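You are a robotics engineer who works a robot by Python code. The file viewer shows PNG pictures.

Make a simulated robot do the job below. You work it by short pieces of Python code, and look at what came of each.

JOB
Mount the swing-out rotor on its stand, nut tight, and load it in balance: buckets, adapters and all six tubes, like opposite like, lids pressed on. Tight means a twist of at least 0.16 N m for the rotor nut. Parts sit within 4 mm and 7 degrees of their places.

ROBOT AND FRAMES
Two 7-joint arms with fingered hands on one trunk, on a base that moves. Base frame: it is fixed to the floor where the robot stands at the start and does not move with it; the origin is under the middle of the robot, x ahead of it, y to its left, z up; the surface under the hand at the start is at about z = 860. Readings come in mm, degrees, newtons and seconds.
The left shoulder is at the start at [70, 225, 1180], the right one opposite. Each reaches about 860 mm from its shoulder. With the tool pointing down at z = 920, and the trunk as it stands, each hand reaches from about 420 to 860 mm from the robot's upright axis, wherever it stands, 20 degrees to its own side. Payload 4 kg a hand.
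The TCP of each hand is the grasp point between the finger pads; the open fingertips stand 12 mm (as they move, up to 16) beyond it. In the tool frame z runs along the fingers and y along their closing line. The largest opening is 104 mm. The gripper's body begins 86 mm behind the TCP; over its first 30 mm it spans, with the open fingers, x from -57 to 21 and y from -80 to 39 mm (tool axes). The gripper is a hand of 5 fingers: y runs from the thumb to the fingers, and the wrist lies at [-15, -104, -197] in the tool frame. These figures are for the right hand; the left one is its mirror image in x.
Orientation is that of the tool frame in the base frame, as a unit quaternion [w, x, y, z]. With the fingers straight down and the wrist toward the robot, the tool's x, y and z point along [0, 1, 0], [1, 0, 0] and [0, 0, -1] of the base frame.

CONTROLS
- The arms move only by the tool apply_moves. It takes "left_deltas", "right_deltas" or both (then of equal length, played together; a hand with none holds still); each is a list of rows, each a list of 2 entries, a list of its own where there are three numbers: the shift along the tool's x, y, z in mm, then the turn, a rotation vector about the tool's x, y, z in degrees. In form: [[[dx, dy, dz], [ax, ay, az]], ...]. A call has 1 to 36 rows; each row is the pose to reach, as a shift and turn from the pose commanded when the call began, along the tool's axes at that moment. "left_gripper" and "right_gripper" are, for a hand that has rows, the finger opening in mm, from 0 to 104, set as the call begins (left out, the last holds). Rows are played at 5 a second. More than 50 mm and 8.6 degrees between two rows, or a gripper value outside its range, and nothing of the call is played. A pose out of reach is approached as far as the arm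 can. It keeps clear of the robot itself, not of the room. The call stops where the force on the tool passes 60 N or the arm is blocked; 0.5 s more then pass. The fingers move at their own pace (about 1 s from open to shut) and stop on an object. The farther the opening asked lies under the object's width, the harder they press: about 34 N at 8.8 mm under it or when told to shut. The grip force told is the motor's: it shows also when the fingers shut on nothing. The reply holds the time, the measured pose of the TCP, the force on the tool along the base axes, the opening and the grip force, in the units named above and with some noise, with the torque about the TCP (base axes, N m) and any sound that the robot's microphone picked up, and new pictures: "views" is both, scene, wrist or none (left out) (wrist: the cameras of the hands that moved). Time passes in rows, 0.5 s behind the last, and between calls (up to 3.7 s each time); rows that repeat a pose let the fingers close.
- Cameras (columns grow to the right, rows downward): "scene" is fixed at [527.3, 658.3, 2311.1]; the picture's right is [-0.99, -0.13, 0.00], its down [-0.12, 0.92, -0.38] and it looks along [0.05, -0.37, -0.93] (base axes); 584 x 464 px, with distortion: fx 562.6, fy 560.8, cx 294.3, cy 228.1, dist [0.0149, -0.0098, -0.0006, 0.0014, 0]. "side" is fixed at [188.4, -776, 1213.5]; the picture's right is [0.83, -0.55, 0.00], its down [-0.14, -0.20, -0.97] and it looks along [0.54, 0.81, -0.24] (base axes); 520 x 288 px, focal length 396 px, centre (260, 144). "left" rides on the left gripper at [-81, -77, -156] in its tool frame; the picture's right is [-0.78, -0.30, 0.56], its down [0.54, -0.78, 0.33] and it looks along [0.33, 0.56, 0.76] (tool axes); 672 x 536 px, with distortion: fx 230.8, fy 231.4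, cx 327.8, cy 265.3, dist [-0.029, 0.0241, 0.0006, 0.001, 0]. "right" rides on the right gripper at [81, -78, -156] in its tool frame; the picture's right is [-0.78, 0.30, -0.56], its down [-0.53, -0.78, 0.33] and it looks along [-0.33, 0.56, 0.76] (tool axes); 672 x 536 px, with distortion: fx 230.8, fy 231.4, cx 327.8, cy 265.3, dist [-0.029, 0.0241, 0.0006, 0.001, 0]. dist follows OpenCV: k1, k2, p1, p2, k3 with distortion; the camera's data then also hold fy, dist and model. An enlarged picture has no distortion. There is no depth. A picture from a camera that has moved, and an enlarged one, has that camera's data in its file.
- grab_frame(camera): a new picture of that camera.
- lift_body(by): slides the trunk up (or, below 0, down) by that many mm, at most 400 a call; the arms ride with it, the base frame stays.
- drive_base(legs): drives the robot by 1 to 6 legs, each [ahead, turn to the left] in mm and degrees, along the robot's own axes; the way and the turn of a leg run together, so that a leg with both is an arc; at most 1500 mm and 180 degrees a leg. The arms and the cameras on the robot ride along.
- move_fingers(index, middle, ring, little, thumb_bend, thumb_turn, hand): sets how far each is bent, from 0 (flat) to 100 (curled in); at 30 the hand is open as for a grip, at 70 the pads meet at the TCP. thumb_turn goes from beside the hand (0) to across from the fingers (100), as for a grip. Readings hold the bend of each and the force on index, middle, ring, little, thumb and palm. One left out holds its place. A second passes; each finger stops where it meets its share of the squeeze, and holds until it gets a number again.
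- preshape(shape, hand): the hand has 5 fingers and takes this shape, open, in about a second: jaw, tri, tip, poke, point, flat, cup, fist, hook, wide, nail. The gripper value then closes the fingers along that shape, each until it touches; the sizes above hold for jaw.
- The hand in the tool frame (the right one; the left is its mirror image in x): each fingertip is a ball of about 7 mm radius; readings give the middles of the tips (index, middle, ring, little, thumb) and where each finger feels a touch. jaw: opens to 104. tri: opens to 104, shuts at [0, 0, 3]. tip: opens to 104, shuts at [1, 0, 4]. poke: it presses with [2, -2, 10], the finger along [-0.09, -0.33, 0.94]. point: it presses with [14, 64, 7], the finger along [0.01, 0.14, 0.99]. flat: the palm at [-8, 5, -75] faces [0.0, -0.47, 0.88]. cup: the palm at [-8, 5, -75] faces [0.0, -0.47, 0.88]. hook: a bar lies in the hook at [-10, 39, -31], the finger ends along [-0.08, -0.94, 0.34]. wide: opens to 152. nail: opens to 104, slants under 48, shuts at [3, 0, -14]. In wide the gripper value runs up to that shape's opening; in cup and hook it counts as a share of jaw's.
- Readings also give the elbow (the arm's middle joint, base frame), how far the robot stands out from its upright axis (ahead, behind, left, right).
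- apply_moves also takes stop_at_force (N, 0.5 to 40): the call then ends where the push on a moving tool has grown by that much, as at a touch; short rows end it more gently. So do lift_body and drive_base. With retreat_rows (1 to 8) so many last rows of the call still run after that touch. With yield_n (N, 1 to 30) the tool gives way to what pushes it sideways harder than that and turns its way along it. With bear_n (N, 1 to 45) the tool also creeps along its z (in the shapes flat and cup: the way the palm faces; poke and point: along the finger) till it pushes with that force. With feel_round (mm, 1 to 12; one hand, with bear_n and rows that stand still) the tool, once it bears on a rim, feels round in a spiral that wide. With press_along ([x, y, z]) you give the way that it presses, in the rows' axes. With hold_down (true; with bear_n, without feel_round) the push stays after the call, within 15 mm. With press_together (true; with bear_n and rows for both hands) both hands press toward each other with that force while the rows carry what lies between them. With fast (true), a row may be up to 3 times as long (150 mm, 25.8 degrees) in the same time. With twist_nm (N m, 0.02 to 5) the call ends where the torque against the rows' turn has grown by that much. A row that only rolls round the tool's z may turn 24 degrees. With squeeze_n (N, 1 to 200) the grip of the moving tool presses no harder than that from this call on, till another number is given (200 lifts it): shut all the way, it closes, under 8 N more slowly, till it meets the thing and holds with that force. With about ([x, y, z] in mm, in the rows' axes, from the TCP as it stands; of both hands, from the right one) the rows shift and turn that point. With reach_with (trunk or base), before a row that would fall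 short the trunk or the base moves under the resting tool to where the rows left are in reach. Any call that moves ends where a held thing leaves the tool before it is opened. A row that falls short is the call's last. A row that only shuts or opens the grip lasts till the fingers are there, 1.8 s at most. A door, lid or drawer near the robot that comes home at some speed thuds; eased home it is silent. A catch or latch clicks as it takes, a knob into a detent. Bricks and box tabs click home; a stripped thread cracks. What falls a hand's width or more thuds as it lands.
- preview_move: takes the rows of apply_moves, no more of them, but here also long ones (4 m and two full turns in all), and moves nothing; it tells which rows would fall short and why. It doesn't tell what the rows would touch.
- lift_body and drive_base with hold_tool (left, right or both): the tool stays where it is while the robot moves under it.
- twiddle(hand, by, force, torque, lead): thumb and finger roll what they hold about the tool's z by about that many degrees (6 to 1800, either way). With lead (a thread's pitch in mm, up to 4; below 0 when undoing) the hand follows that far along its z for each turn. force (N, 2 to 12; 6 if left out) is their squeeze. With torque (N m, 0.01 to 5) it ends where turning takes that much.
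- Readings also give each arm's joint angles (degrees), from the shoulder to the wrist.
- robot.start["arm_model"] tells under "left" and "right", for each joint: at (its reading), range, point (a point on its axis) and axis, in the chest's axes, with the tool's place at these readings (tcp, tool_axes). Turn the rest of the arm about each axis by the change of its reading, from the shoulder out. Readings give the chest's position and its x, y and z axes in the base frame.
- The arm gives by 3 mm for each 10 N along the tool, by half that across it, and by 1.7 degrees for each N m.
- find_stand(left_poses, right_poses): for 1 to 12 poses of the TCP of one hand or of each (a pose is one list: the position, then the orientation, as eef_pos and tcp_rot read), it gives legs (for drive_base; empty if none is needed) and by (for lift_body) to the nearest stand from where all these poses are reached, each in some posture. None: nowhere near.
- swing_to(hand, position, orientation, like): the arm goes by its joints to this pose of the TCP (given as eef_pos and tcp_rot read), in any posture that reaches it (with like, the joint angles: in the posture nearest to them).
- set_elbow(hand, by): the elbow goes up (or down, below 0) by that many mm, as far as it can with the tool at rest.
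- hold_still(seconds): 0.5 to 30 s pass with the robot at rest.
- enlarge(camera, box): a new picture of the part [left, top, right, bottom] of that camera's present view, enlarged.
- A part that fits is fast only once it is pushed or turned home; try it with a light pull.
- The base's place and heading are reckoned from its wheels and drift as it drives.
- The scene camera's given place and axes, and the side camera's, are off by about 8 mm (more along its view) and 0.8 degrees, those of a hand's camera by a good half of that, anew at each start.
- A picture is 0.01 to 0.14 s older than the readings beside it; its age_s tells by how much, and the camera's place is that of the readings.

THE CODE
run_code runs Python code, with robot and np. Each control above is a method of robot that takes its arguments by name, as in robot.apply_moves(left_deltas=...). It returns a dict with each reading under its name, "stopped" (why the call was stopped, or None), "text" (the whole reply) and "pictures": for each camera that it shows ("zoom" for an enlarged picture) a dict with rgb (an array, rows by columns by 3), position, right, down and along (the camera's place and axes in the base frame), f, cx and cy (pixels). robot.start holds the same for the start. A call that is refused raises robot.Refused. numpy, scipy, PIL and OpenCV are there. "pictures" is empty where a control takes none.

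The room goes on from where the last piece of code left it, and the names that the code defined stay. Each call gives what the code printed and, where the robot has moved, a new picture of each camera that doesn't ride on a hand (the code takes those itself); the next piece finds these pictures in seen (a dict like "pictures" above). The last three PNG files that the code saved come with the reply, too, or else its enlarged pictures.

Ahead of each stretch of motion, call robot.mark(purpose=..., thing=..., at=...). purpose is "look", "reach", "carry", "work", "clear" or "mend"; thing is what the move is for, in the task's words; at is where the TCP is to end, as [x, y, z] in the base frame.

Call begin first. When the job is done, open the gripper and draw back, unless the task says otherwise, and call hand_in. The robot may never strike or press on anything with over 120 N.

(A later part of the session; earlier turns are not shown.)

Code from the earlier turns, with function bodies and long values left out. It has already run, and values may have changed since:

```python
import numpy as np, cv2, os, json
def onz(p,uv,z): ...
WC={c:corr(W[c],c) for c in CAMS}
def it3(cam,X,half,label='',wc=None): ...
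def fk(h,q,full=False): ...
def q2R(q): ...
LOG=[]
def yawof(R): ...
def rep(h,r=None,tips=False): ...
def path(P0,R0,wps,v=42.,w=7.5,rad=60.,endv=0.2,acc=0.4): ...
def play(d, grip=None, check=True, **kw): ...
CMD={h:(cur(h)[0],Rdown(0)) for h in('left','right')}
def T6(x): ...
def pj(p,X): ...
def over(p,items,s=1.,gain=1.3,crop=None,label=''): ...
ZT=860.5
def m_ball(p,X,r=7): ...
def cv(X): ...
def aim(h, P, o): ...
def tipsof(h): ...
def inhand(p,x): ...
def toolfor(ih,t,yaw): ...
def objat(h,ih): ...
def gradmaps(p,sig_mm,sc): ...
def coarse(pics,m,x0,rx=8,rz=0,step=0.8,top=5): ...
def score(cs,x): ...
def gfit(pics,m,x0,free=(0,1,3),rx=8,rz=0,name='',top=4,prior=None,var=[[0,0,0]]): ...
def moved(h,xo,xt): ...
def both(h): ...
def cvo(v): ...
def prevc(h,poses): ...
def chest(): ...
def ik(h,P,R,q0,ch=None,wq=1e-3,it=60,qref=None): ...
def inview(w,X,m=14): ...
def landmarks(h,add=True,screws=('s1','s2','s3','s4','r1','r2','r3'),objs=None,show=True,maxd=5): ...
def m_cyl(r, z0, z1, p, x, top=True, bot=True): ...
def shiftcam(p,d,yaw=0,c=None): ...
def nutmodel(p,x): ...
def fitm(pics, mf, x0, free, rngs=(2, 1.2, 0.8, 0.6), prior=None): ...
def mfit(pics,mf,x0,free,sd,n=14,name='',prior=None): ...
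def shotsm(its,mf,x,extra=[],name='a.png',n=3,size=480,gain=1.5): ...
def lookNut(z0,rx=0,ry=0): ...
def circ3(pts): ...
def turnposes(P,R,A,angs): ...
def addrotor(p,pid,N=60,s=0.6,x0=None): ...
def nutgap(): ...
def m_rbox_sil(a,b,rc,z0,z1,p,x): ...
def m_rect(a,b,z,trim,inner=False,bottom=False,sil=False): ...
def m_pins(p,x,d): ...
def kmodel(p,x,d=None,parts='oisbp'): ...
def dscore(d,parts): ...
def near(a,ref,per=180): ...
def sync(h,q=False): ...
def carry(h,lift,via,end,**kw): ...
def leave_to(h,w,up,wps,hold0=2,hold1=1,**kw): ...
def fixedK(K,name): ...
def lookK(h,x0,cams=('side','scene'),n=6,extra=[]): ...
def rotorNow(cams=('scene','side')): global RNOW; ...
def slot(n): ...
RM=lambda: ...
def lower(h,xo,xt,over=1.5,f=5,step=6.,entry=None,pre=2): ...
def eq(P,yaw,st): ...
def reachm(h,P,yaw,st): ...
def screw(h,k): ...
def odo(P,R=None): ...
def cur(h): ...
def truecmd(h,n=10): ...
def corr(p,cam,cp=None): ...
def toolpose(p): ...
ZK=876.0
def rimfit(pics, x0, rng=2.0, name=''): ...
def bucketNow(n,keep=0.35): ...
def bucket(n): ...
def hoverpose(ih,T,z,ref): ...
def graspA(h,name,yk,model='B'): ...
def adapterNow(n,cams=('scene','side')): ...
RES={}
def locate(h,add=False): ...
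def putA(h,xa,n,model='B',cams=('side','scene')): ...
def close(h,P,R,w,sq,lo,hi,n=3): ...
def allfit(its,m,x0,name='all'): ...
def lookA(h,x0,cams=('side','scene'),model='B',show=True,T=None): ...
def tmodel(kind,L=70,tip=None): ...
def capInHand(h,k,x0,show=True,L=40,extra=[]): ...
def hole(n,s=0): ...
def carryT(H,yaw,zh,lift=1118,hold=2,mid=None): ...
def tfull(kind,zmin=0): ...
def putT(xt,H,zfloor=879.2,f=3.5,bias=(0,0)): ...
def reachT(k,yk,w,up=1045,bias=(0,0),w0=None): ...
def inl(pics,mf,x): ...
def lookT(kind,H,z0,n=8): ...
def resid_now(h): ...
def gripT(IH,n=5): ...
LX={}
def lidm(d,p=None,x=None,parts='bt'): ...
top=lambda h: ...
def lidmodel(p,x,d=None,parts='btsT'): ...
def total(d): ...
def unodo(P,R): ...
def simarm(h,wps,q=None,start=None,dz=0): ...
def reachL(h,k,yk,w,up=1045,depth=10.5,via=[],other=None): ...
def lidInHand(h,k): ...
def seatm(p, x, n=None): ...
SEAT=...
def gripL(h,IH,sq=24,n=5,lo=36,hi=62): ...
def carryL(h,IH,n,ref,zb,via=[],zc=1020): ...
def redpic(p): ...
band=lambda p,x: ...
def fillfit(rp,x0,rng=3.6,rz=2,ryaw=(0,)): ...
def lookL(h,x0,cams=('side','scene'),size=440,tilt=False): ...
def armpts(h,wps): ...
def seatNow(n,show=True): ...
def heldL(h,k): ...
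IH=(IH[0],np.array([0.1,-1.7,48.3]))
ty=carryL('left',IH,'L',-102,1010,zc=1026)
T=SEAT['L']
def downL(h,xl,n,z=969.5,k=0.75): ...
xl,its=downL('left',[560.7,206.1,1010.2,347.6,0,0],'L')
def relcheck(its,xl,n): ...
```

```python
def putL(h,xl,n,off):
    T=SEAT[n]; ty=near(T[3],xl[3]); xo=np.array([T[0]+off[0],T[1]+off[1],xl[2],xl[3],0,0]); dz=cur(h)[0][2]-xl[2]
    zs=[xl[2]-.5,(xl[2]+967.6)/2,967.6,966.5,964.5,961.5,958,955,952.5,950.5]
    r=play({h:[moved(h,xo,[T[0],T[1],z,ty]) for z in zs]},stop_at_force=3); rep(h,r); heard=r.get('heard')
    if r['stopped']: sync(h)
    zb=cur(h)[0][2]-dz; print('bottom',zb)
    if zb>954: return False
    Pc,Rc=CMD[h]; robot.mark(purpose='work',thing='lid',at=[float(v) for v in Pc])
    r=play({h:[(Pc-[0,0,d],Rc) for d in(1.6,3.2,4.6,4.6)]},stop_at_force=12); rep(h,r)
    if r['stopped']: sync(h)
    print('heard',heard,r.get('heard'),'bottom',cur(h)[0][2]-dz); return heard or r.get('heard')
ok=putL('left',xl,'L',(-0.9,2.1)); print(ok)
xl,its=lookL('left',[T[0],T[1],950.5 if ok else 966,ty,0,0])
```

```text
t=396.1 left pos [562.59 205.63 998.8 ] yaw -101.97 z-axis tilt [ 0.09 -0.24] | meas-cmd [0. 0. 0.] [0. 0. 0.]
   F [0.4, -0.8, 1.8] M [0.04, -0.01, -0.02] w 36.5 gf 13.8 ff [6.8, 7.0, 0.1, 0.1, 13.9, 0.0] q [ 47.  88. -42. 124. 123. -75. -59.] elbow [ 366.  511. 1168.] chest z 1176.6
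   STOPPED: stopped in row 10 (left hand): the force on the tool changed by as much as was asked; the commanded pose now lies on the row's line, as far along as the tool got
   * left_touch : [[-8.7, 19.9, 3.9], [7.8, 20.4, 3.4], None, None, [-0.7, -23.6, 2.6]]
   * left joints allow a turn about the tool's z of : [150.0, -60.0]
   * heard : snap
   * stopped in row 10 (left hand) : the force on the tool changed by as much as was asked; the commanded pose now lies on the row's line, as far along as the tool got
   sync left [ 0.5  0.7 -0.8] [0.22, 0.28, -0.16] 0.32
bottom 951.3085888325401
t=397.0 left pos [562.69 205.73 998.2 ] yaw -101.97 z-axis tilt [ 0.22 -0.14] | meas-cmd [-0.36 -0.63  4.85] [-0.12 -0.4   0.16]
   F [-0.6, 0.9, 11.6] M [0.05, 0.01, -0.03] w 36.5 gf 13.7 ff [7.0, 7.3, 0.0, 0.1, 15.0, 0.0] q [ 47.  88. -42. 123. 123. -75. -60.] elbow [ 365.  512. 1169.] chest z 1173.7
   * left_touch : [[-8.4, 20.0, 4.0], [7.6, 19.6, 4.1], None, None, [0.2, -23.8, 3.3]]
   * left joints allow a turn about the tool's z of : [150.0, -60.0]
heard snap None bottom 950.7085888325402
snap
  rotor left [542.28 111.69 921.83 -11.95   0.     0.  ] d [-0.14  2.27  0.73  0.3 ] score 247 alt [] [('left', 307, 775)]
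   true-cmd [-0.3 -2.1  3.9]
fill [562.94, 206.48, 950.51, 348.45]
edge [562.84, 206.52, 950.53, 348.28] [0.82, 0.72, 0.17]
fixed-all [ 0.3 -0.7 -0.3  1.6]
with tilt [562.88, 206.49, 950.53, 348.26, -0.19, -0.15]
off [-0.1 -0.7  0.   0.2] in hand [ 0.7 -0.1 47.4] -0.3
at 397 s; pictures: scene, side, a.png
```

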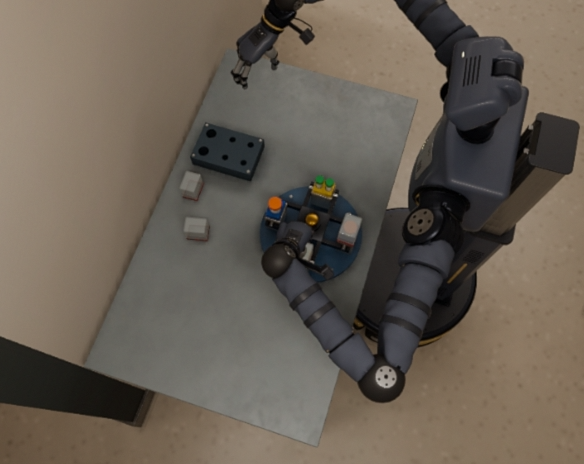

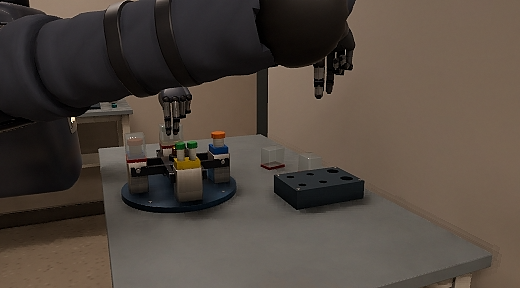

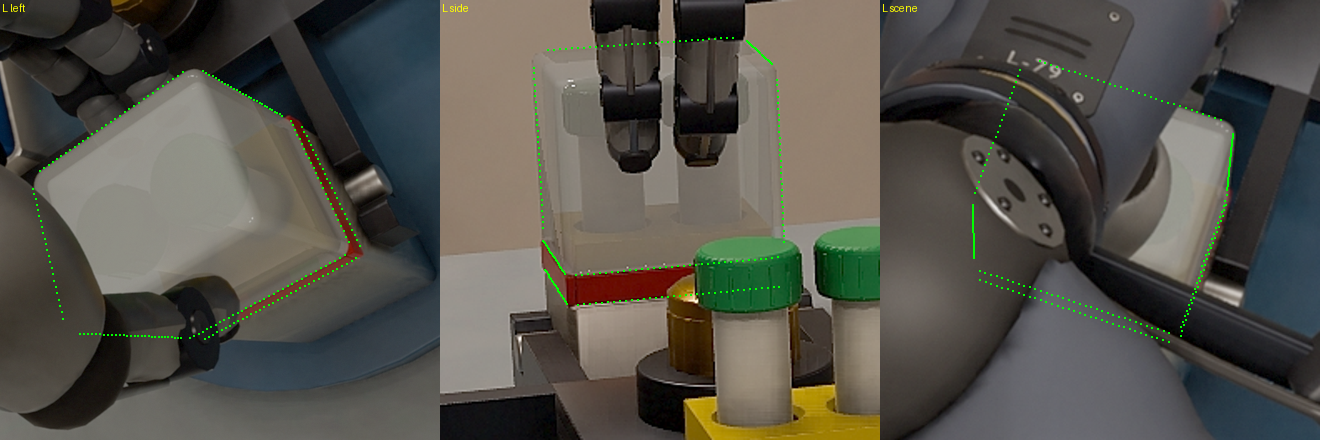

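```python
def leave_to(h,w,up,wps,hold0=2,hold1=1,ease=1.,**kw):
    Pc,Rc=CMD[h]; Pc=Pc+[0,0,ease]; pk=dict(rad=40,endv=0.1); pk.update(kw)
    ps=[(Pc,Rc)]*hold0+path(Pc,Rc,[([Pc[0],Pc[1],up],Rc)]+wps,**pk); ps+=[ps[-1]]*hold1
    r=play({h:ps},{h:w}); rep(h,r)
    if r['stopped']: sync(h); raise RuntimeError('stopped')
    return r
def reachL(h,k,yk,w,up=1052,depth=10.5,via=[],ease=4.3):
    X=LX[k]; yk=near(X[3]+90,yk); G=np.array([X[0],X[1],ZT+60-depth])
    robot.mark(purpose='reach',thing='lid',at=[float(v) for v in G])
    leave_to(h,w,up,via+[([*G[:2],up-25],yk),(G,yk)],rad=40,ease=ease); both(h)
    return lidInHand(h,k)
x,IH=reachL('left','L3',-88,65)
fx=rotorNow(); seatNow('R')
```

```text
t=400.3 left pos [849.13 143.77 910.9 ] yaw -87.75 z-axis tilt [-0.12  0.11] | meas-cmd [-0.27 -0.72  0.67] [0.11 0.12 0.1 ]
   F [-0.4, 0.0, -0.2] M [0.01, -0.01, 0.0] w 65.3 gf 0.1 ff [0.1, 0.1, 0.0, 0.0, 0.0, 0.0] q [ 66.  38. -50.  55.  94. -84. -68.] elbow [ 562.  329. 1073.] chest z 1172.8
   * left joints allow a turn about the tool's z of : [30.0, -210.0]
   cam-cmd [-0.9  1.   0.3] read-cmd [-0.3 -0.7  0.7]
L3 hand [849.99 145.95 861.17   2.     0.     0.  ] 140 [('left', 159, 233)]
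L3 hand [849.99 145.95 861.17   2.     0.     0.  ] 140 [('left', 159, 233)]
L3 hand [851.72 142.46 855.76   1.99   0.     0.  ] 137 [('left', 163, 233)]
in hand [ 1.6 -0.3 49.3] yaw 0.06958307577157004
rotor fixed [542.47 109.32 921.11 -12.12   0.     0.  ] d [ 0.05 -0.1   0.13] score 597 alt [] [('scene', 382, 816), ('side', 380, 848)]
adapter [521.63  11.64 879.2  168.38   0.     0.  ] d [-0.02  0.11  0.38] [('scene', 82, 122), ('side', 69, 122)]
pred [521.65, 11.54, 950.2, 168.01] rim [521.5, 11.09, 167.83] 0.63
seat R [521.6, 11.42, 950.2, 168.07]
at 400 s; pictures: scene, side, a.png, b.png
```

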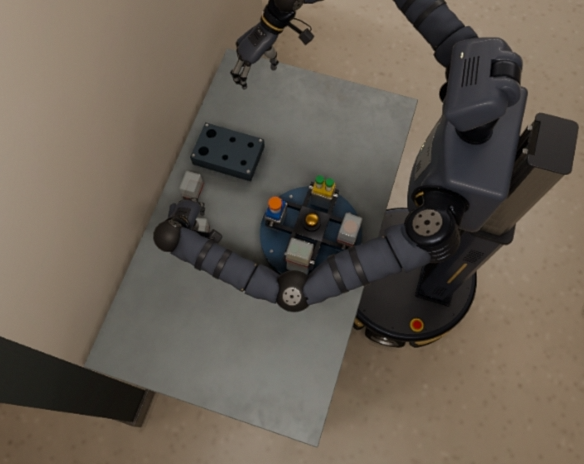

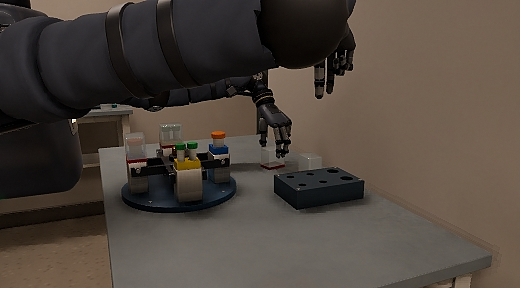

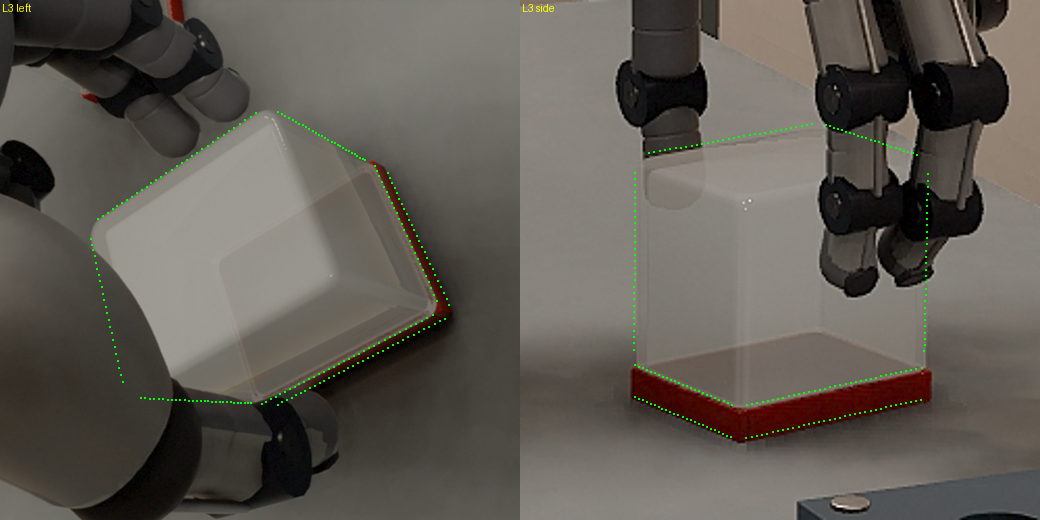

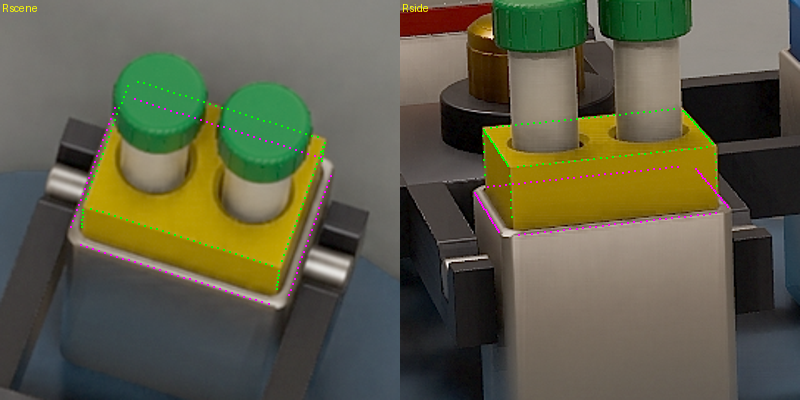

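```python
IH=(IH[0],IH[1]+[0,1.0,0])
gripL('left',IH,sq=14,lo=28,hi=48)
x,IH=heldL('left','L3')
assert np.abs(IH[1]-[0,-1.7,49]).max()<3
IH=(IH[0],np.r_[IH[1][:2],49.3])
ty=carryL('left',IH,'R',-102,1010,zc=1026); T=SEAT['R']
xl,its=lookL('left',[T[0],T[1],1010,ty,0,0])
```

```text
shift [1.3 0.6 0. ]
t=401.8 left pos [850.03 142.57 910.8 ] yaw -87.75 z-axis tilt [-0.12  0.11] | meas-cmd [-0.65 -1.37  0.57] [0.11 0.12 0.1 ]
   F [-0.4, 0.3, 0.4] M [-0.02, 0.01, 0.05] w 35.1 gf 14.0 ff [7.0, 7.3, 0.0, 0.1, 14.2, 0.1] q [ 66.  37. -50.  54.  94. -84. -68.] elbow [ 564.  333. 1072.] chest z 1172.8
   tips [[-9.1, 24.3, 4.0], [7.9, 23.9, 4.5], [24.6, -6.6, -60.7], [36.4, -7.4, -66.8], [0.1, -29.4, 3.7]]
   * left_mean force : [-0.25, 0.03, 0.34]
   * left_touch : [[-8.8, 19.2, 4.2], [8.1, 19.7, 4.2], None, None, [0.1, -24.4, 3.0]]
   * right_mean force : [0.16, 0.04, 0.12]
   * left joints allow a turn about the tool's z of : [30.0, -210.0]
held [850.42 146.36 860.39   2.31   0.     0.  ] 124 [('left', 159, 233)]
held [850.42 146.36 860.39   2.31   0.     0.  ] 124 [('left', 159, 233)]
held [850.42 146.36 860.39   2.31   0.     0.  ] 124 [('left', 159, 233)]
held [850.2, 146.68, 861.08, 2.38] in hand [ 0.4 -2.  48.9] -0.17
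t=405.7 left pos [ 520.17   10.24 1060.2 ] yaw -101.97 z-axis tilt [0.14 0.22] | meas-cmd [-0.56  0.83  0.91] [ 0.01 -0.12  0.12]
   F [0.4, 1.5, 0.4] M [0.02, 0.0, 0.01] w 34.7 gf 13.9 ff [6.8, 7.2, 0.1, 0.0, 14.0, 0.0] q [ 69.  46. -47. 131. 103. -84.  -9.] elbow [ 544.  375. 1098.] chest z 1173.8
   * left_mean force : [0.09, 0.32, -0.52]
   * left_touch : [[-9.5, 20.1, 3.9], [8.2, 19.7, 4.5], None, None, [0.0, -23.9, 2.7]]
   * right_mean force : [-0.27, -0.02, 0.28]
   * left joints allow a turn about the tool's z of : [180.0, -40.0]
  rotor left [542.41 110.   921.01 -12.     0.     0.  ] d [-0.05  0.68 -0.1   0.12] score 250 alt [] [('left', 329, 605)]
   true-cmd [-1.2  0.6 -0.6]
fill [521.08, 12.1, 1010.36, 348.32]
edge [521.36, 11.95, 1009.94, 348.27] [0.75, 0.97, 0.1]
with tilt [521.39, 12.01, 1009.99, 348.82, 0.05, -0.51]
off [-0.2  0.5 -0.1  0.2] in hand [ 1.2 -1.3 48.7] -0.2
at 406 s; pictures: scene, side, a.png
```

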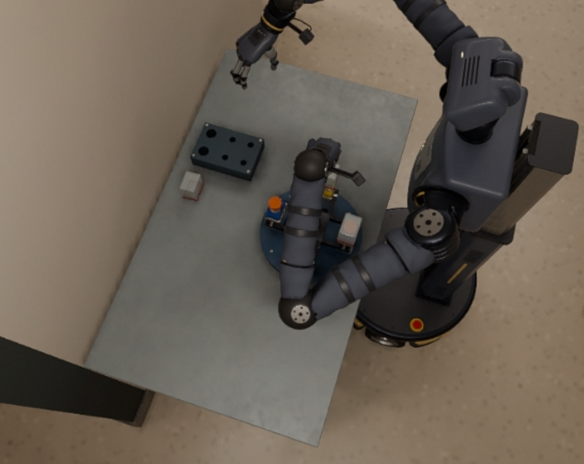

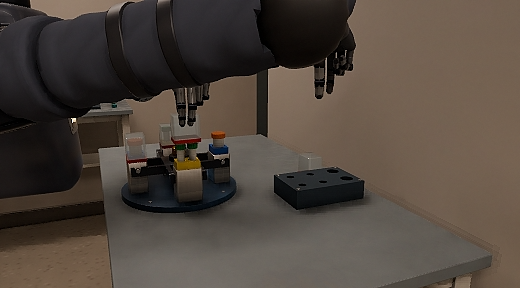

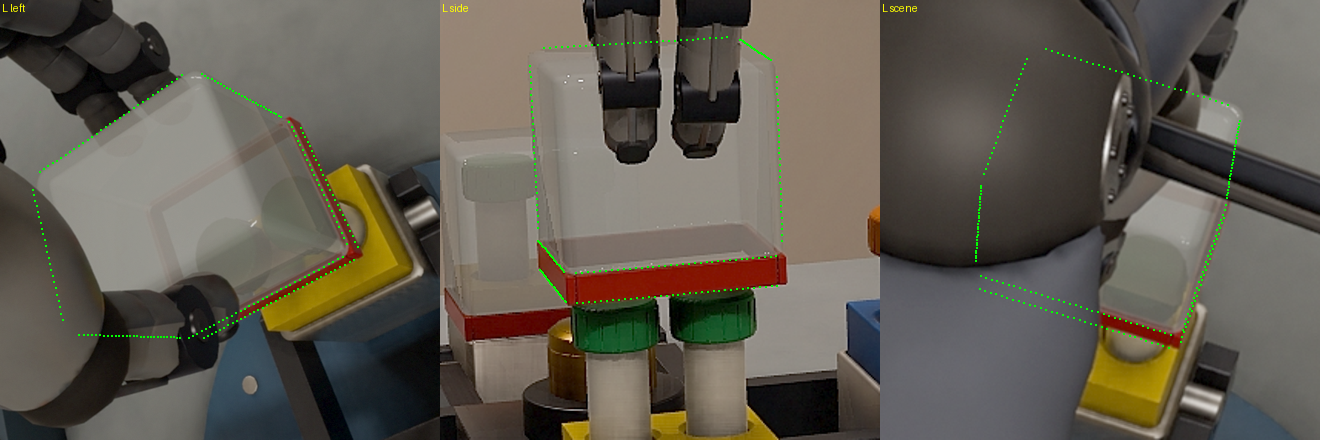

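```python
xl,its=downL('left',[521.3,11.9,1010.0,348.3,0,0],'R',k=0.5)
xb=relcheck(its,xl,'R')
```

```text
t=408.0 left pos [ 520.57    9.14 1019.7 ] yaw -101.97 z-axis tilt [0.02 0.23] | meas-cmd [ 0.14 -0.11  1.2 ] [ 0.03 -0.    0.35]
   F [0.5, 0.0, -0.6] M [-0.01, 0.01, -0.01] w 34.7 gf 13.2 ff [6.8, 7.3, 0.0, 0.0, 14.0, 0.1] q [ 63.  48. -49. 133.  98. -81. -12.] elbow [ 528.  384. 1078.] chest z 1173.8
   * left_touch : [[-8.6, 19.7, 4.4], [8.3, 19.7, 4.2], None, None, [-0.1, -23.8, 3.9]]
   * left joints allow a turn about the tool's z of : [180.0, -30.0]
  rotor left [541.91 109.72 921.36 -12.14   0.     0.  ] d [-0.56  0.4   0.25 -0.02] score 224 alt [] [('left', 292, 561)]
   true-cmd [0.1 0.7 0.4]
fill [522.21, 11.74, 969.47, 348.38]
edge [522.05, 11.88, 969.81, 348.23] [0.84, 0.73, 0.08]
with tilt [522.14, 11.92, 970.01, 348.8, 0.19, -0.32]
off [0.5 0.5 0.3 0.2] in hand [ 1.7 -1.6 49.4] -0.3
bucket in hand cam [521.73  11.61 876.   168.07   0.     0.  ] 93 [('left', 115, 144)]
bucket in hand cam [521.73  11.61 876.   168.07   0.     0.  ] 93 [('left', 115, 144)]
bucket in hand cam [521.73  11.61 876.   168.07   0.     0.  ] 93 [('left', 115, 144)]
lid - bucket [0.3 0.3]  bucket - seat [0.1 0.2]
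at 408 s; pictures: scene, side, a.png, b.png
```

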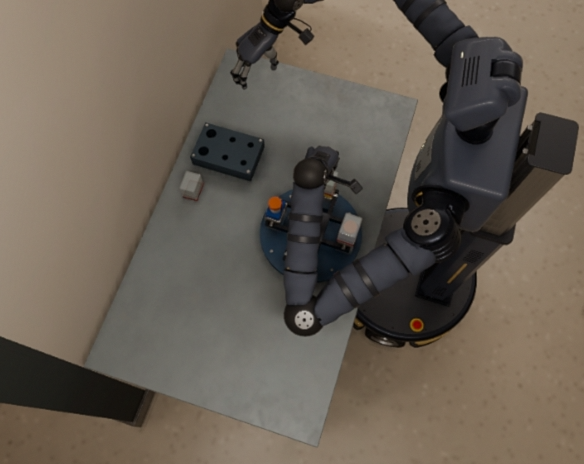

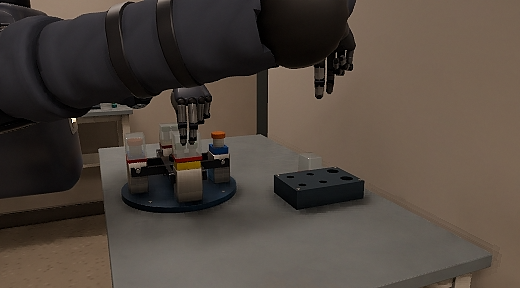

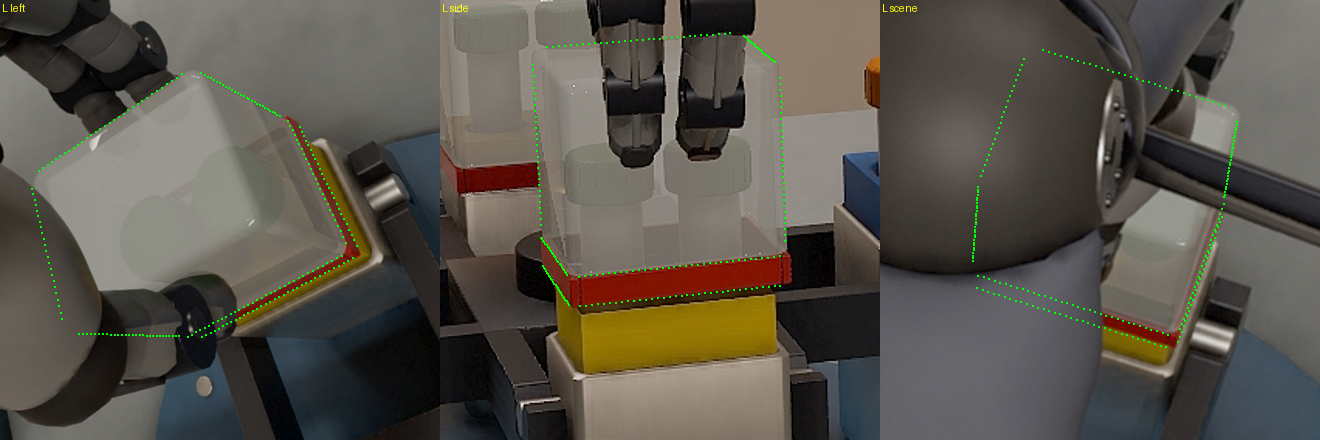

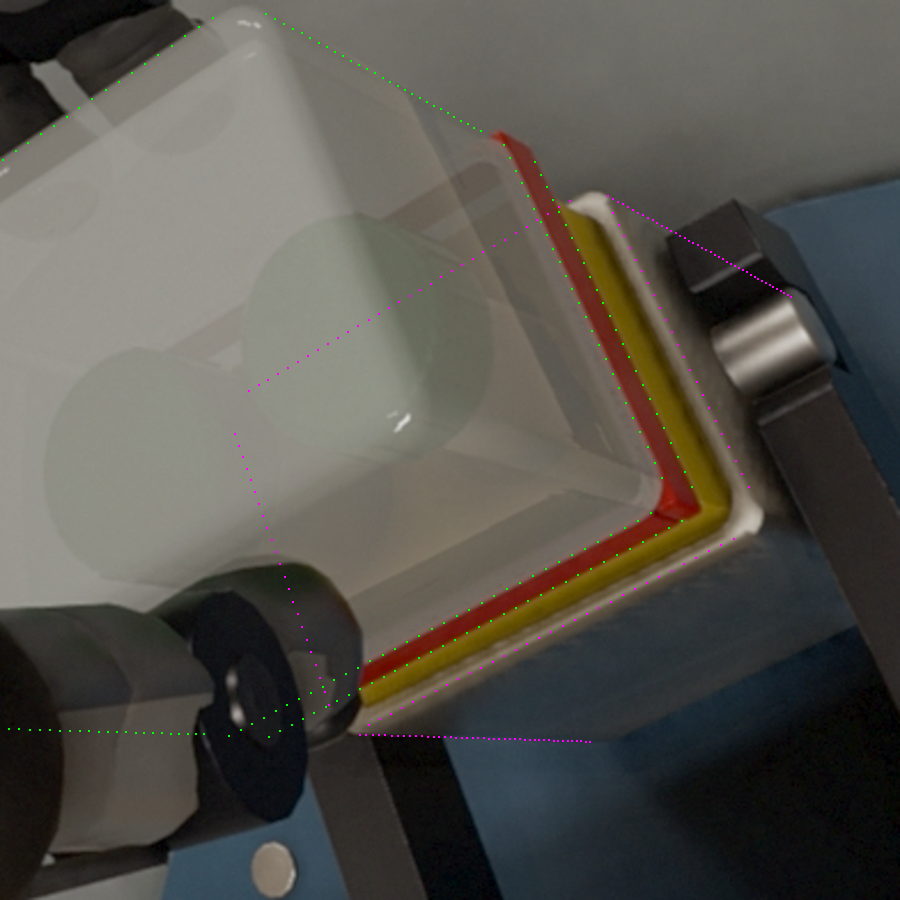

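```python
ok=putL('left',xl,'R',(0.3,0.35)); print(ok)
xl,its=lookL('left',[T[0],T[1],950.5 if ok else 966,ty,0,0])
q=simarm('left',[([521,10,1055],-102),([888,20,1030],-8.5),([888,20,910],-8.5),([888,20,1078],-8.5),([640,87,1075],-12),([640,87,998],-12)])
```

```text
t=411.0 left pos [ 519.47    8.85 1000.1 ] yaw -102.55 z-axis tilt [0.03 0.23] | meas-cmd [0. 0. 0.] [0. 0. 0.]
   F [0.9, 0.1, 1.8] M [0.02, 0.02, 0.02] w 34.6 gf 13.9 ff [6.7, 7.1, 0.0, 0.0, 14.8, 0.1] q [ 60.  48. -50. 133.  95. -79. -14.] elbow [ 524.  386. 1069.] chest z 1173.8
   STOPPED: stopped in row 10 (left hand): the force on the tool changed by as much as was asked; the commanded pose now lies on the row's line, as far along as the tool got
   * left_touch : [[-9.4, 20.4, 4.5], [7.3, 21.0, 3.8], None, None, [-0.1, -23.6, 3.5]]
   * left joints allow a turn about the tool's z of : [190.0, -30.0]
   * heard : snap
   * stopped in row 10 (left hand) : the force on the tool changed by as much as was asked; the commanded pose now lies on the row's line, as far along as the tool got
   sync left [ 0.6 -0.4  0.4] [0.03, -0.03, 0.05] 0.46
bottom 950.2094958404692
t=412.0 left pos [ 519.47    8.75 1000.3 ] yaw -102.44 z-axis tilt [0.25 0.2 ] | meas-cmd [-0.63  0.35  4.41] [-0.05 -0.2   0.07]
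   F [0.3, 1.7, 9.0] M [0.11, 0.0, -0.02] w 34.7 gf 13.6 ff [7.8, 6.9, 0.0, 0.0, 16.2, 0.1] q [ 60.  48. -51. 133.  95. -79. -14.] elbow [ 522.  389. 1068.] chest z 1174.0
   * left_touch : [[-9.2, 19.0, 3.9], [9.2, 19.6, 4.0], None, None, [0.5, -24.5, 2.9]]
   * left joints allow a turn about the tool's z of : [190.0, -30.0]
heard snap None bottom 950.4094958404692
snap
  rotor left [541.83 110.28 921.92 -11.96   0.     0.  ] d [-0.64  0.96  0.82  0.16] score 183 alt [] [('left', 235, 515)]
   true-cmd [0.  0.  2.5]
fill [521.58, 11.3, 950.51, 347.76]
edge [521.56, 11.27, 950.25, 347.66] [0.83, 0.9, 0.27]
fixed-all [ 0.2 -0.7 -0.1 -0.1]
with tilt [521.61, 11.55, 950.58, 348.22, 1.08, 0.0]
off [-0.  -0.1 -0.2 -0.4] in hand [ 1.2 -1.9 49. ] -0.1
[ 521   10 1055] -102 err 0.0 q [ 67.  46. -47. 131. 102. -84. -10.] elbow [ 542.  377. 1096.] wrist [ 557.  109. 1252.] min forearm axis dist 117
[ 888   20 1030] -8.5 err 0.0 q [ 78.  27. -60.  76.  48. -83.  41.] elbow [ 596.  272. 1123.] wrist [ 787.   50. 1227.] min forearm axis dist 120
[888  20 910] -8.5 err 0.0 q [ 67.  28. -64.  75.  41. -72.  45.] elbow [ 580.  279. 1068.] wrist [ 787.   50. 1107.] min forearm axis dist 67
[ 888   20 1078] -8.5 err 0.0 q [ 83.  26. -59.  73.  50. -87.  39.] elbow [ 601.  265. 1149.] wrist [ 787.   50. 1275.] min forearm axis dist 70
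[ 640   87 1075] -12 err 0.0 q [  74.   51.  -49.  134.   65. -106.   66.] elbow [ 534.  397. 1126.] wrist [ 541.  123. 1272.] min forearm axis dist 141
[640  87 998] -12 err 0.0 q [ 63.  55. -55. 137.  52. -97.  67.] elbow [ 510.  415. 1091.] wrist [ 541.  123. 1195.] min forearm axis dist 138
at 412 s; pictures: scene, side, a.png
```

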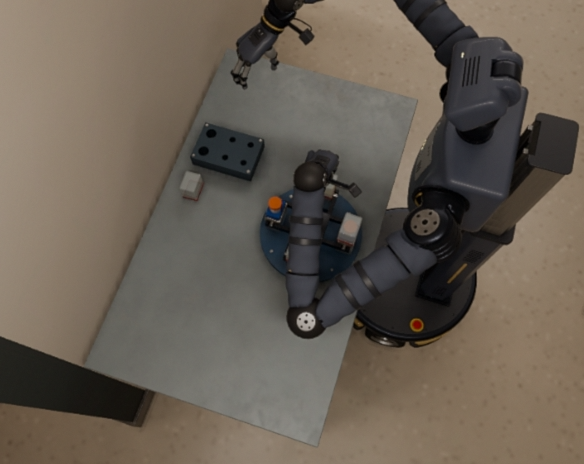

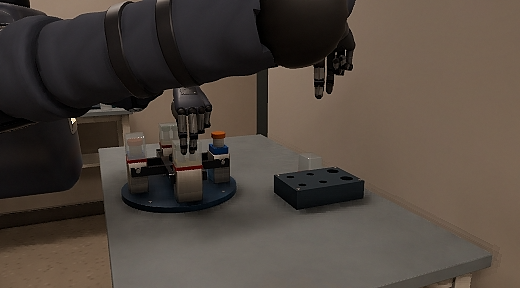

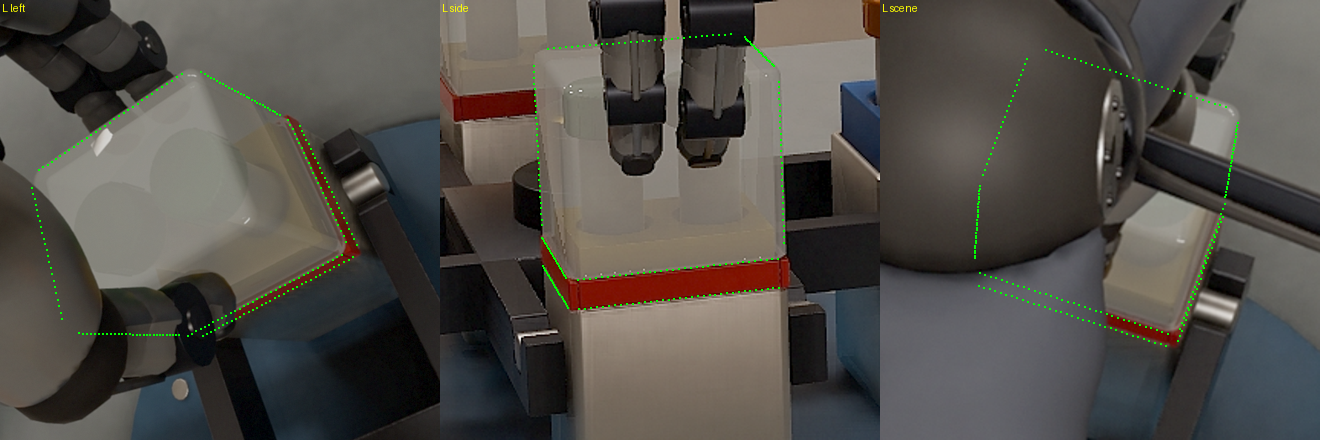

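```python
S=[];last=None
for s in LOG:
    if 'left_eef_pos' not in s or s['time']<200: continue
    P=np.array(s['left_eef_pos'])
    if last is not None and np.linalg.norm(P-np.array(last['left_eef_pos']))>150: S.append((last,s))
    last=s
for a,b in S:
    q=np.array(a['left_joint angles']); ch=(np.array(b['chest position'],float),np.array(b['chest axes'],float).T)
    P0=np.array(a['left_eef_pos']);R0=q2R(a['left_tcp_rot']);P1=np.array(b['left_eef_pos']);R1=q2R(b['left_tcp_rot'])
    for Pi,Ri in path(P0,R0,[([*P0[:2],1055],R0),([*P1[:2],1050],R1),(P1,R1)],v=15,w=4): q,e=ik('left',Pi,Ri,q,ch=ch)
    E=ch[1]@fk('left',q,True)[2][3]+ch[0]; print(b['time'],P1.round(),round(yawof(R1)),'pred',E.round(),'true',np.round(b['left_elbow']))
it=it3('scene',[*LX['L2'][:2],890],55,'L2'); i2=it3('side',[*LX['L2'][:2],890],55,'L2')
x=mfit([it[0],i2[0]],lidmodel,LX['L2'],(0,1,3),[1,1,1,.5,0,0],n=6,name='L2'); shotsm([it,i2],lidmodel,x,n=2)
```

```text
233.1 [ 561.  206. 1040.] -101 pred [ 378.  509. 1147.] true [ 379.  509. 1144.]
244.8 [932. 218. 944.] -16 pred [ 548.  355. 1068.] true [ 550.  351. 1068.]
249.9 [ 524.   10. 1044.] -101 pred [ 542.  353. 1052.] true [ 540.  353. 1050.]
258.0 [751. 185. 945.] -103 pred [ 514.  390. 1047.] true [ 511.  395. 1058.]
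263.4 [ 638.   89. 1041.] -13 pred [ 522.  399. 1084.] true [ 523.  408. 1098.]
271.2 [ 843.  330. 1010.] -70 pred [ 524.  409. 1123.] true [ 519.  412. 1124.]
390.7 [ 559.  207. 1059.] -102 pred [ 380.  508. 1163.] true [ 379.  508. 1163.]
400.3 [848. 146. 911.] -88 pred [ 561.  333. 1075.] true [ 562.  329. 1073.]
405.7 [ 519.   12. 1060.] -102 pred [ 543.  377. 1099.] true [ 544.  375. 1098.]
L2 [887.34  19.56 860.73  81.47   0.     0.  ] 206 [('scene', 213, 233), ('side', 62, 233)]
L2 [887.34  19.56 860.73  81.47   0.     0.  ] 206 [('scene', 213, 233), ('side', 62, 233)]
L2 [887.34  19.56 860.73  81.47   0.     0.  ] 206 [('scene', 213, 233), ('side', 62, 233)]
at 412 s; pictures: a.png
```

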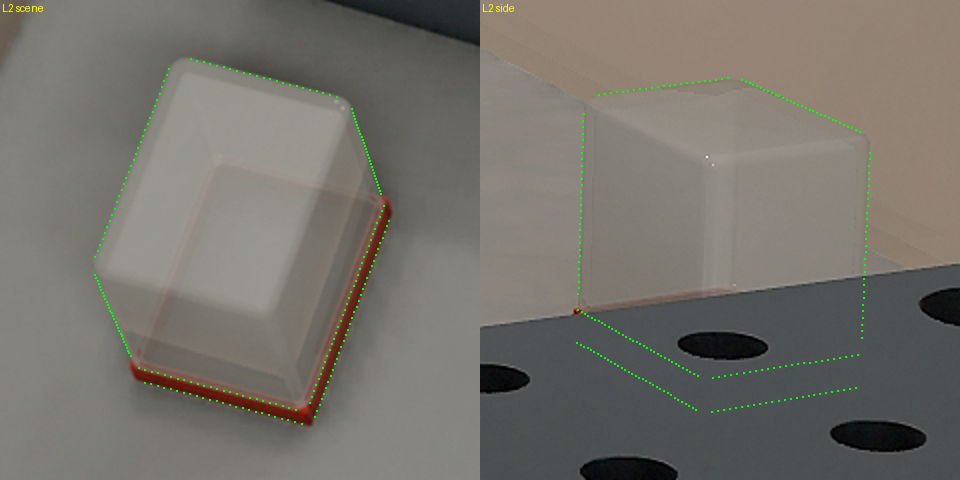

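```python
LX['L2']=x.copy()
e1=onz(WC['scene'],[225,52],ZT); e2=onz(WC['scene'],[87,365],ZT); e1=np.ravel(e1); e2=np.ravel(e2); u=(e2-e1)[:2]; u/=np.linalg.norm(u); dedge=abs(np.cross(u,x[:2]-e1[:2])); print(e1,e2,'L2 to table edge',dedge)
assert dedge>45
x,IH=reachL('left','L2',-8,64,up=1055,ease=3.8)
fx=rotorNow(); seatNow('F')
```

```text
[ 879.2 -464.5  860.7] [1061.1  531.6  860.7] L2 to table edge 78.9596595436121
t=416.8 left pos [887.6   19.87 909.  ] yaw -8.59 z-axis tilt [-0.16  0.01] | meas-cmd [ 0.26  0.31 -1.23] [ 0.01  0.16 -0.06]
   F [-0.1, 0.8, 0.0] M [0.0, -0.04, -0.01] w 65.9 gf 0.0 ff [0.0, 0.0, 0.1, 0.0, 0.1, 0.0] q [ 67.  28. -63.  75.  41. -72.  45.] elbow [ 579.  280. 1062.] chest z 1172.6
   * left joints allow a turn about the tool's z of : [80.0, -80.0]
   cam-cmd [-0.8  0.4 -2.5] read-cmd [ 0.3  0.3 -1.2]
L2 hand [888.05  18.27 859.26  81.35   0.     0.  ] 174 [('left', 199, 233)]
L2 hand [888.3   20.46 859.56  81.41   0.     0.  ] 136 [('left', 155, 233)]
L2 hand [888.3   20.46 859.56  81.41   0.     0.  ] 136 [('left', 155, 233)]
in hand [-1.4  1.9 48.5] yaw 0.3004910011902933
rotor fixed [542.33 109.43 921.11 -11.95   0.     0.  ] d [-0.14  0.11  0.18] score 475 alt [] [('scene', 220, 816), ('side', 375, 848)]
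adapter [639.73  88.11 879.2   78.46   0.     0.  ] d [-0.06 -0.03  0.13] [('scene', 88, 122), ('side', 81, 122)]
pred [639.79, 88.15, 950.2, 78.33] rim [640.08, 88.34, 77.95] 0.53
seat F [639.87, 88.2, 950.2, 78.25]
at 417 s; pictures: scene, side, a.png, b.png
```

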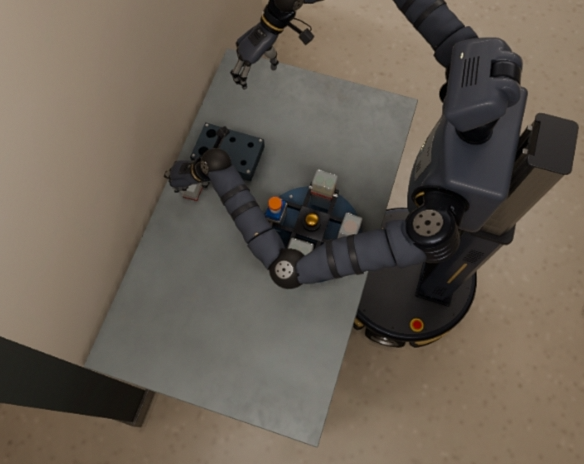

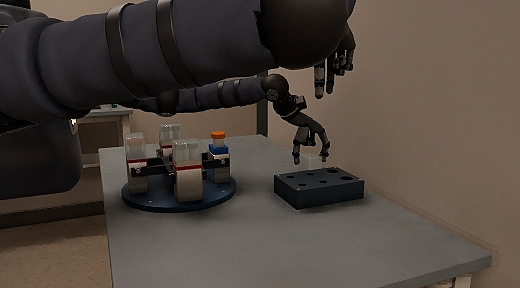

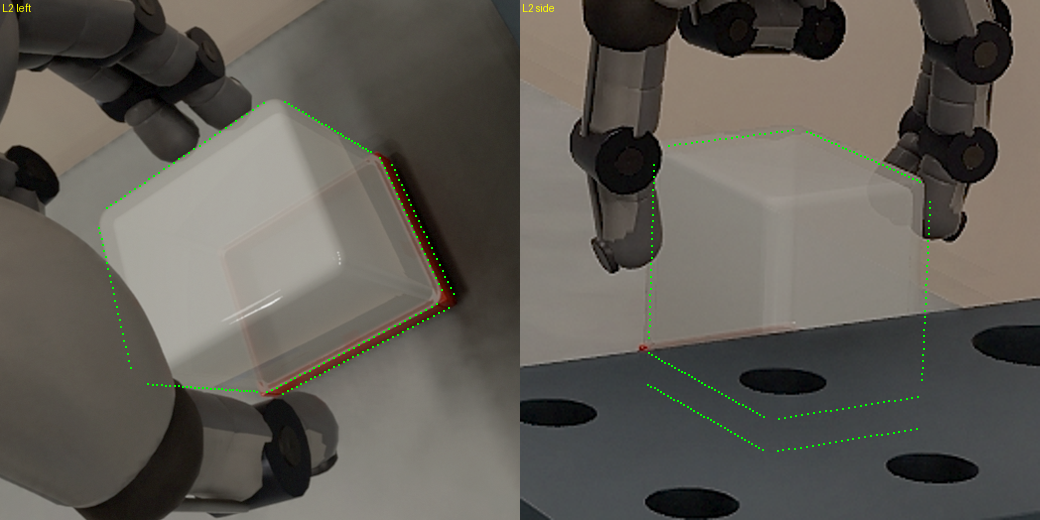

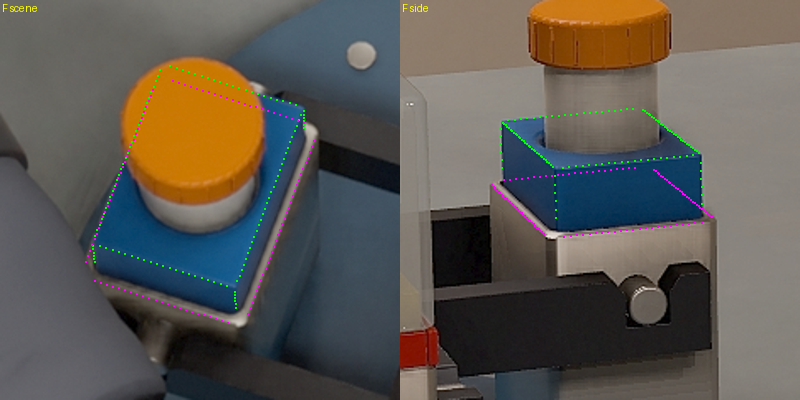

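```python
gripL('left',IH,sq=14,lo=28,hi=48)
x,IH=heldL('left','L2')
assert np.abs(IH[1]-[0,-1.7,49]).max()<3.2
IH=(IH[0],np.r_[IH[1][:2],48.8])
ty=carryL('left',IH,'F',-12,1004.5,zc=1022); T=SEAT['F']
xl,its=lookL('left',[T[0],T[1],1004.5,ty,0,0])
```

```text
shift [-1.2  1.7  0. ]
t=418.3 left pos [889.    19.86 909.6 ] yaw -8.59 z-axis tilt [-0.16  0.01] | meas-cmd [ 0.12  1.75 -0.63] [ 0.01  0.16 -0.06]
   F [-0.2, -0.9, -0.4] M [0.01, 0.0, 0.04] w 37.2 gf 13.4 ff [7.3, 6.3, 0.0, 0.0, 13.6, 0.1] q [ 68.  28. -63.  75.  41. -72.  45.] elbow [ 580.  278. 1065.] chest z 1172.6
   tips [[-8.3, 24.8, 3.4], [9.0, 25.3, 3.6], [25.5, -7.0, -61.5], [36.3, -8.0, -67.2], [0.6, -28.7, 2.7]]
   * left_mean force : [-0.04, -0.44, 0.09]
   * left_touch : [[-8.8, 20.2, 3.9], [9.1, 20.3, 3.7], None, None, [0.3, -23.7, 3.2]]
   * right_mean force : [-0.14, 0.17, 0.21]
   * left joints allow a turn about the tool's z of : [80.0, -80.0]
held [887.23  19.07 860.96  81.77   0.     0.  ] 126 [('left', 138, 233)]
held [887.23  19.07 860.96  81.77   0.     0.  ] 126 [('left', 138, 233)]
held [887.23  19.07 860.96  81.77   0.     0.  ] 126 [('left', 138, 233)]
held [886.63, 18.61, 862.94, 81.89] in hand [-0.8 -2.  47.3] -0.32
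t=421.6 left pos [ 639.28   88.93 1054.5 ] yaw -12.17 z-axis tilt [-0.18 -0.14] | meas-cmd [-2.89  0.4   1.21] [-0.14 -0.03 -0.1 ]
   F [0.1, 0.0, 0.2] M [0.01, -0.04, -0.01] w 36.9 gf 14.4 ff [6.4, 6.8, 0.1, 0.0, 13.3, 0.0] q [  73.   54.  -54.  135.   63. -101.   67.] elbow [ 519.  414. 1128.] chest z 1176.0
   * left_mean force : [0.13, -0.38, -0.66]
   * left_touch : [[-9.0, 19.9, 4.5], [8.8, 20.9, 4.1], None, None, [0.7, -23.6, 3.0]]
   * right_mean force : [-0.22, 0.05, -0.46]
   * left joints allow a turn about the tool's z of : [230.0, -130.0]
  rotor left [543.24 108.19 921.66 -11.94   0.     0.  ] d [ 0.9  -1.24  0.55  0.  ] score 239 alt [] [('left', 283, 610)]
   true-cmd [-4.1  1.9 -0.3]
fill [636.21, 90.52, 1005.76, 76.3]
edge [636.6, 90.43, 1005.52, 76.81] [0.42, 0.76, 0.82]
fixed-all [-0.  -0.   0.3  0.1]
with tilt [636.47, 90.61, 1005.48, 76.51, 0.49, -0.1]
off [-3.3  2.2  1.  -1.4] in hand [ 1.  -2.4 48. ] 1.1
at 422 s; pictures: scene, side, a.png
```

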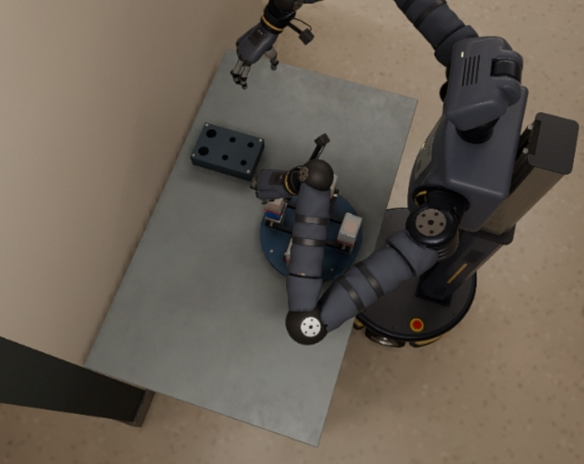

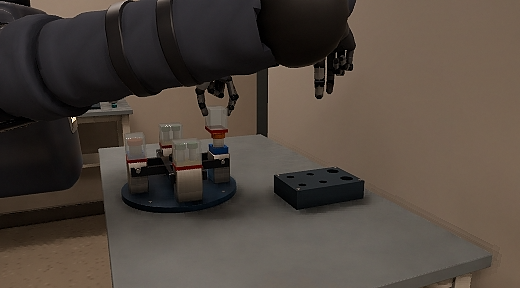

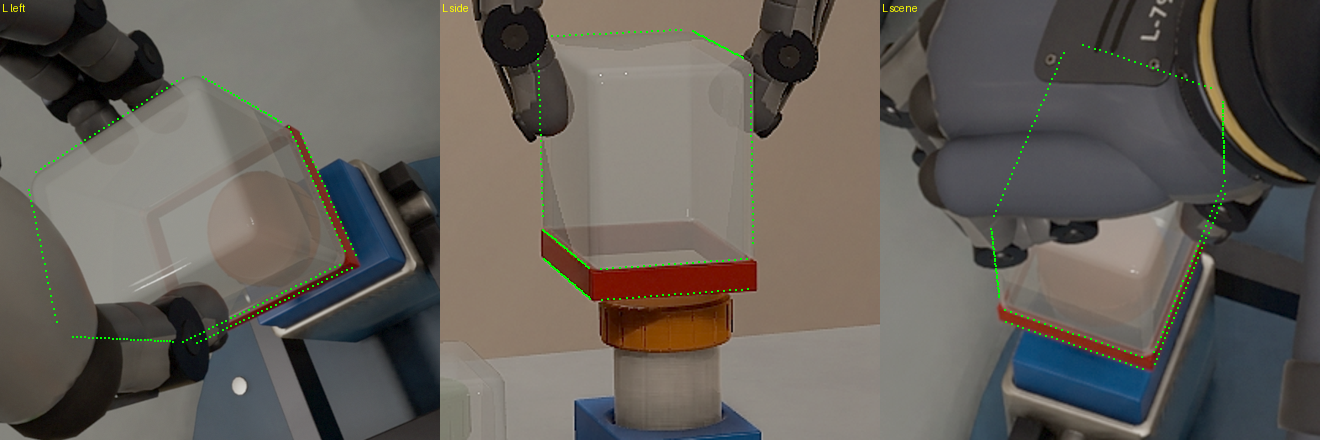

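```python
RES['left']=np.array([-3.4,1.2,0.4])
xl,its=downL('left',[636.5,90.5,1005.5,76.7,0,0],'F',k=0.5)
xb=relcheck(its,xl,'F')
```

```text
t=423.7 left pos [ 643.38   86.22 1017.4 ] yaw -10.38 z-axis tilt [-0.26 -0.22] | meas-cmd [-0.5  -0.72 -0.09] [-0.21  0.06  0.14]
   F [0.8, 0.4, -0.2] M [-0.02, 0.0, 0.04] w 37.3 gf 13.8 ff [7.4, 6.1, 0.0, 0.0, 13.5, 0.0] q [ 68.  55. -57. 136.  56. -99.  69.] elbow [ 515.  414. 1111.] chest z 1176.0
   * left_touch : [[-7.9, 19.7, 4.1], [9.3, 20.0, 3.7], None, None, [0.4, -24.1, 2.5]]
   * left joints allow a turn about the tool's z of : [240.0, -100.0]
  rotor left [543.41 108.61 921.38 -11.9    0.     0.  ] d [ 1.07 -0.82  0.27  0.05] score 218 alt [] [('left', 264, 564)]
   true-cmd [-2.5  0.7 -0.5]
fill [639.64, 87.17, 969.01, 79.65]
edge [639.84, 87.12, 969.02, 79.94] [0.56, 0.78, 0.8]
fixed-all [ 0.1  0.1  0.1 -0.1]
with tilt [639.76, 87.05, 968.79, 79.73, -0.5, 0.59]
off [-0.  -1.1 -0.5  1.7] in hand [-0.1 -2.4 48.2] -0.4
bucket in hand cam [639.52  88.44 876.    78.25   0.     0.  ] 103 [('left', 109, 143)]
bucket in hand cam [639.52  88.44 876.    78.25   0.     0.  ] 103 [('left', 109, 143)]
bucket in hand cam [639.52  88.44 876.    78.25   0.     0.  ] 103 [('left', 109, 143)]
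lid - bucket [ 0.3 -1.3]  bucket - seat [-0.3  0.2]
at 424 s; pictures: scene, side, a.png, b.png
```

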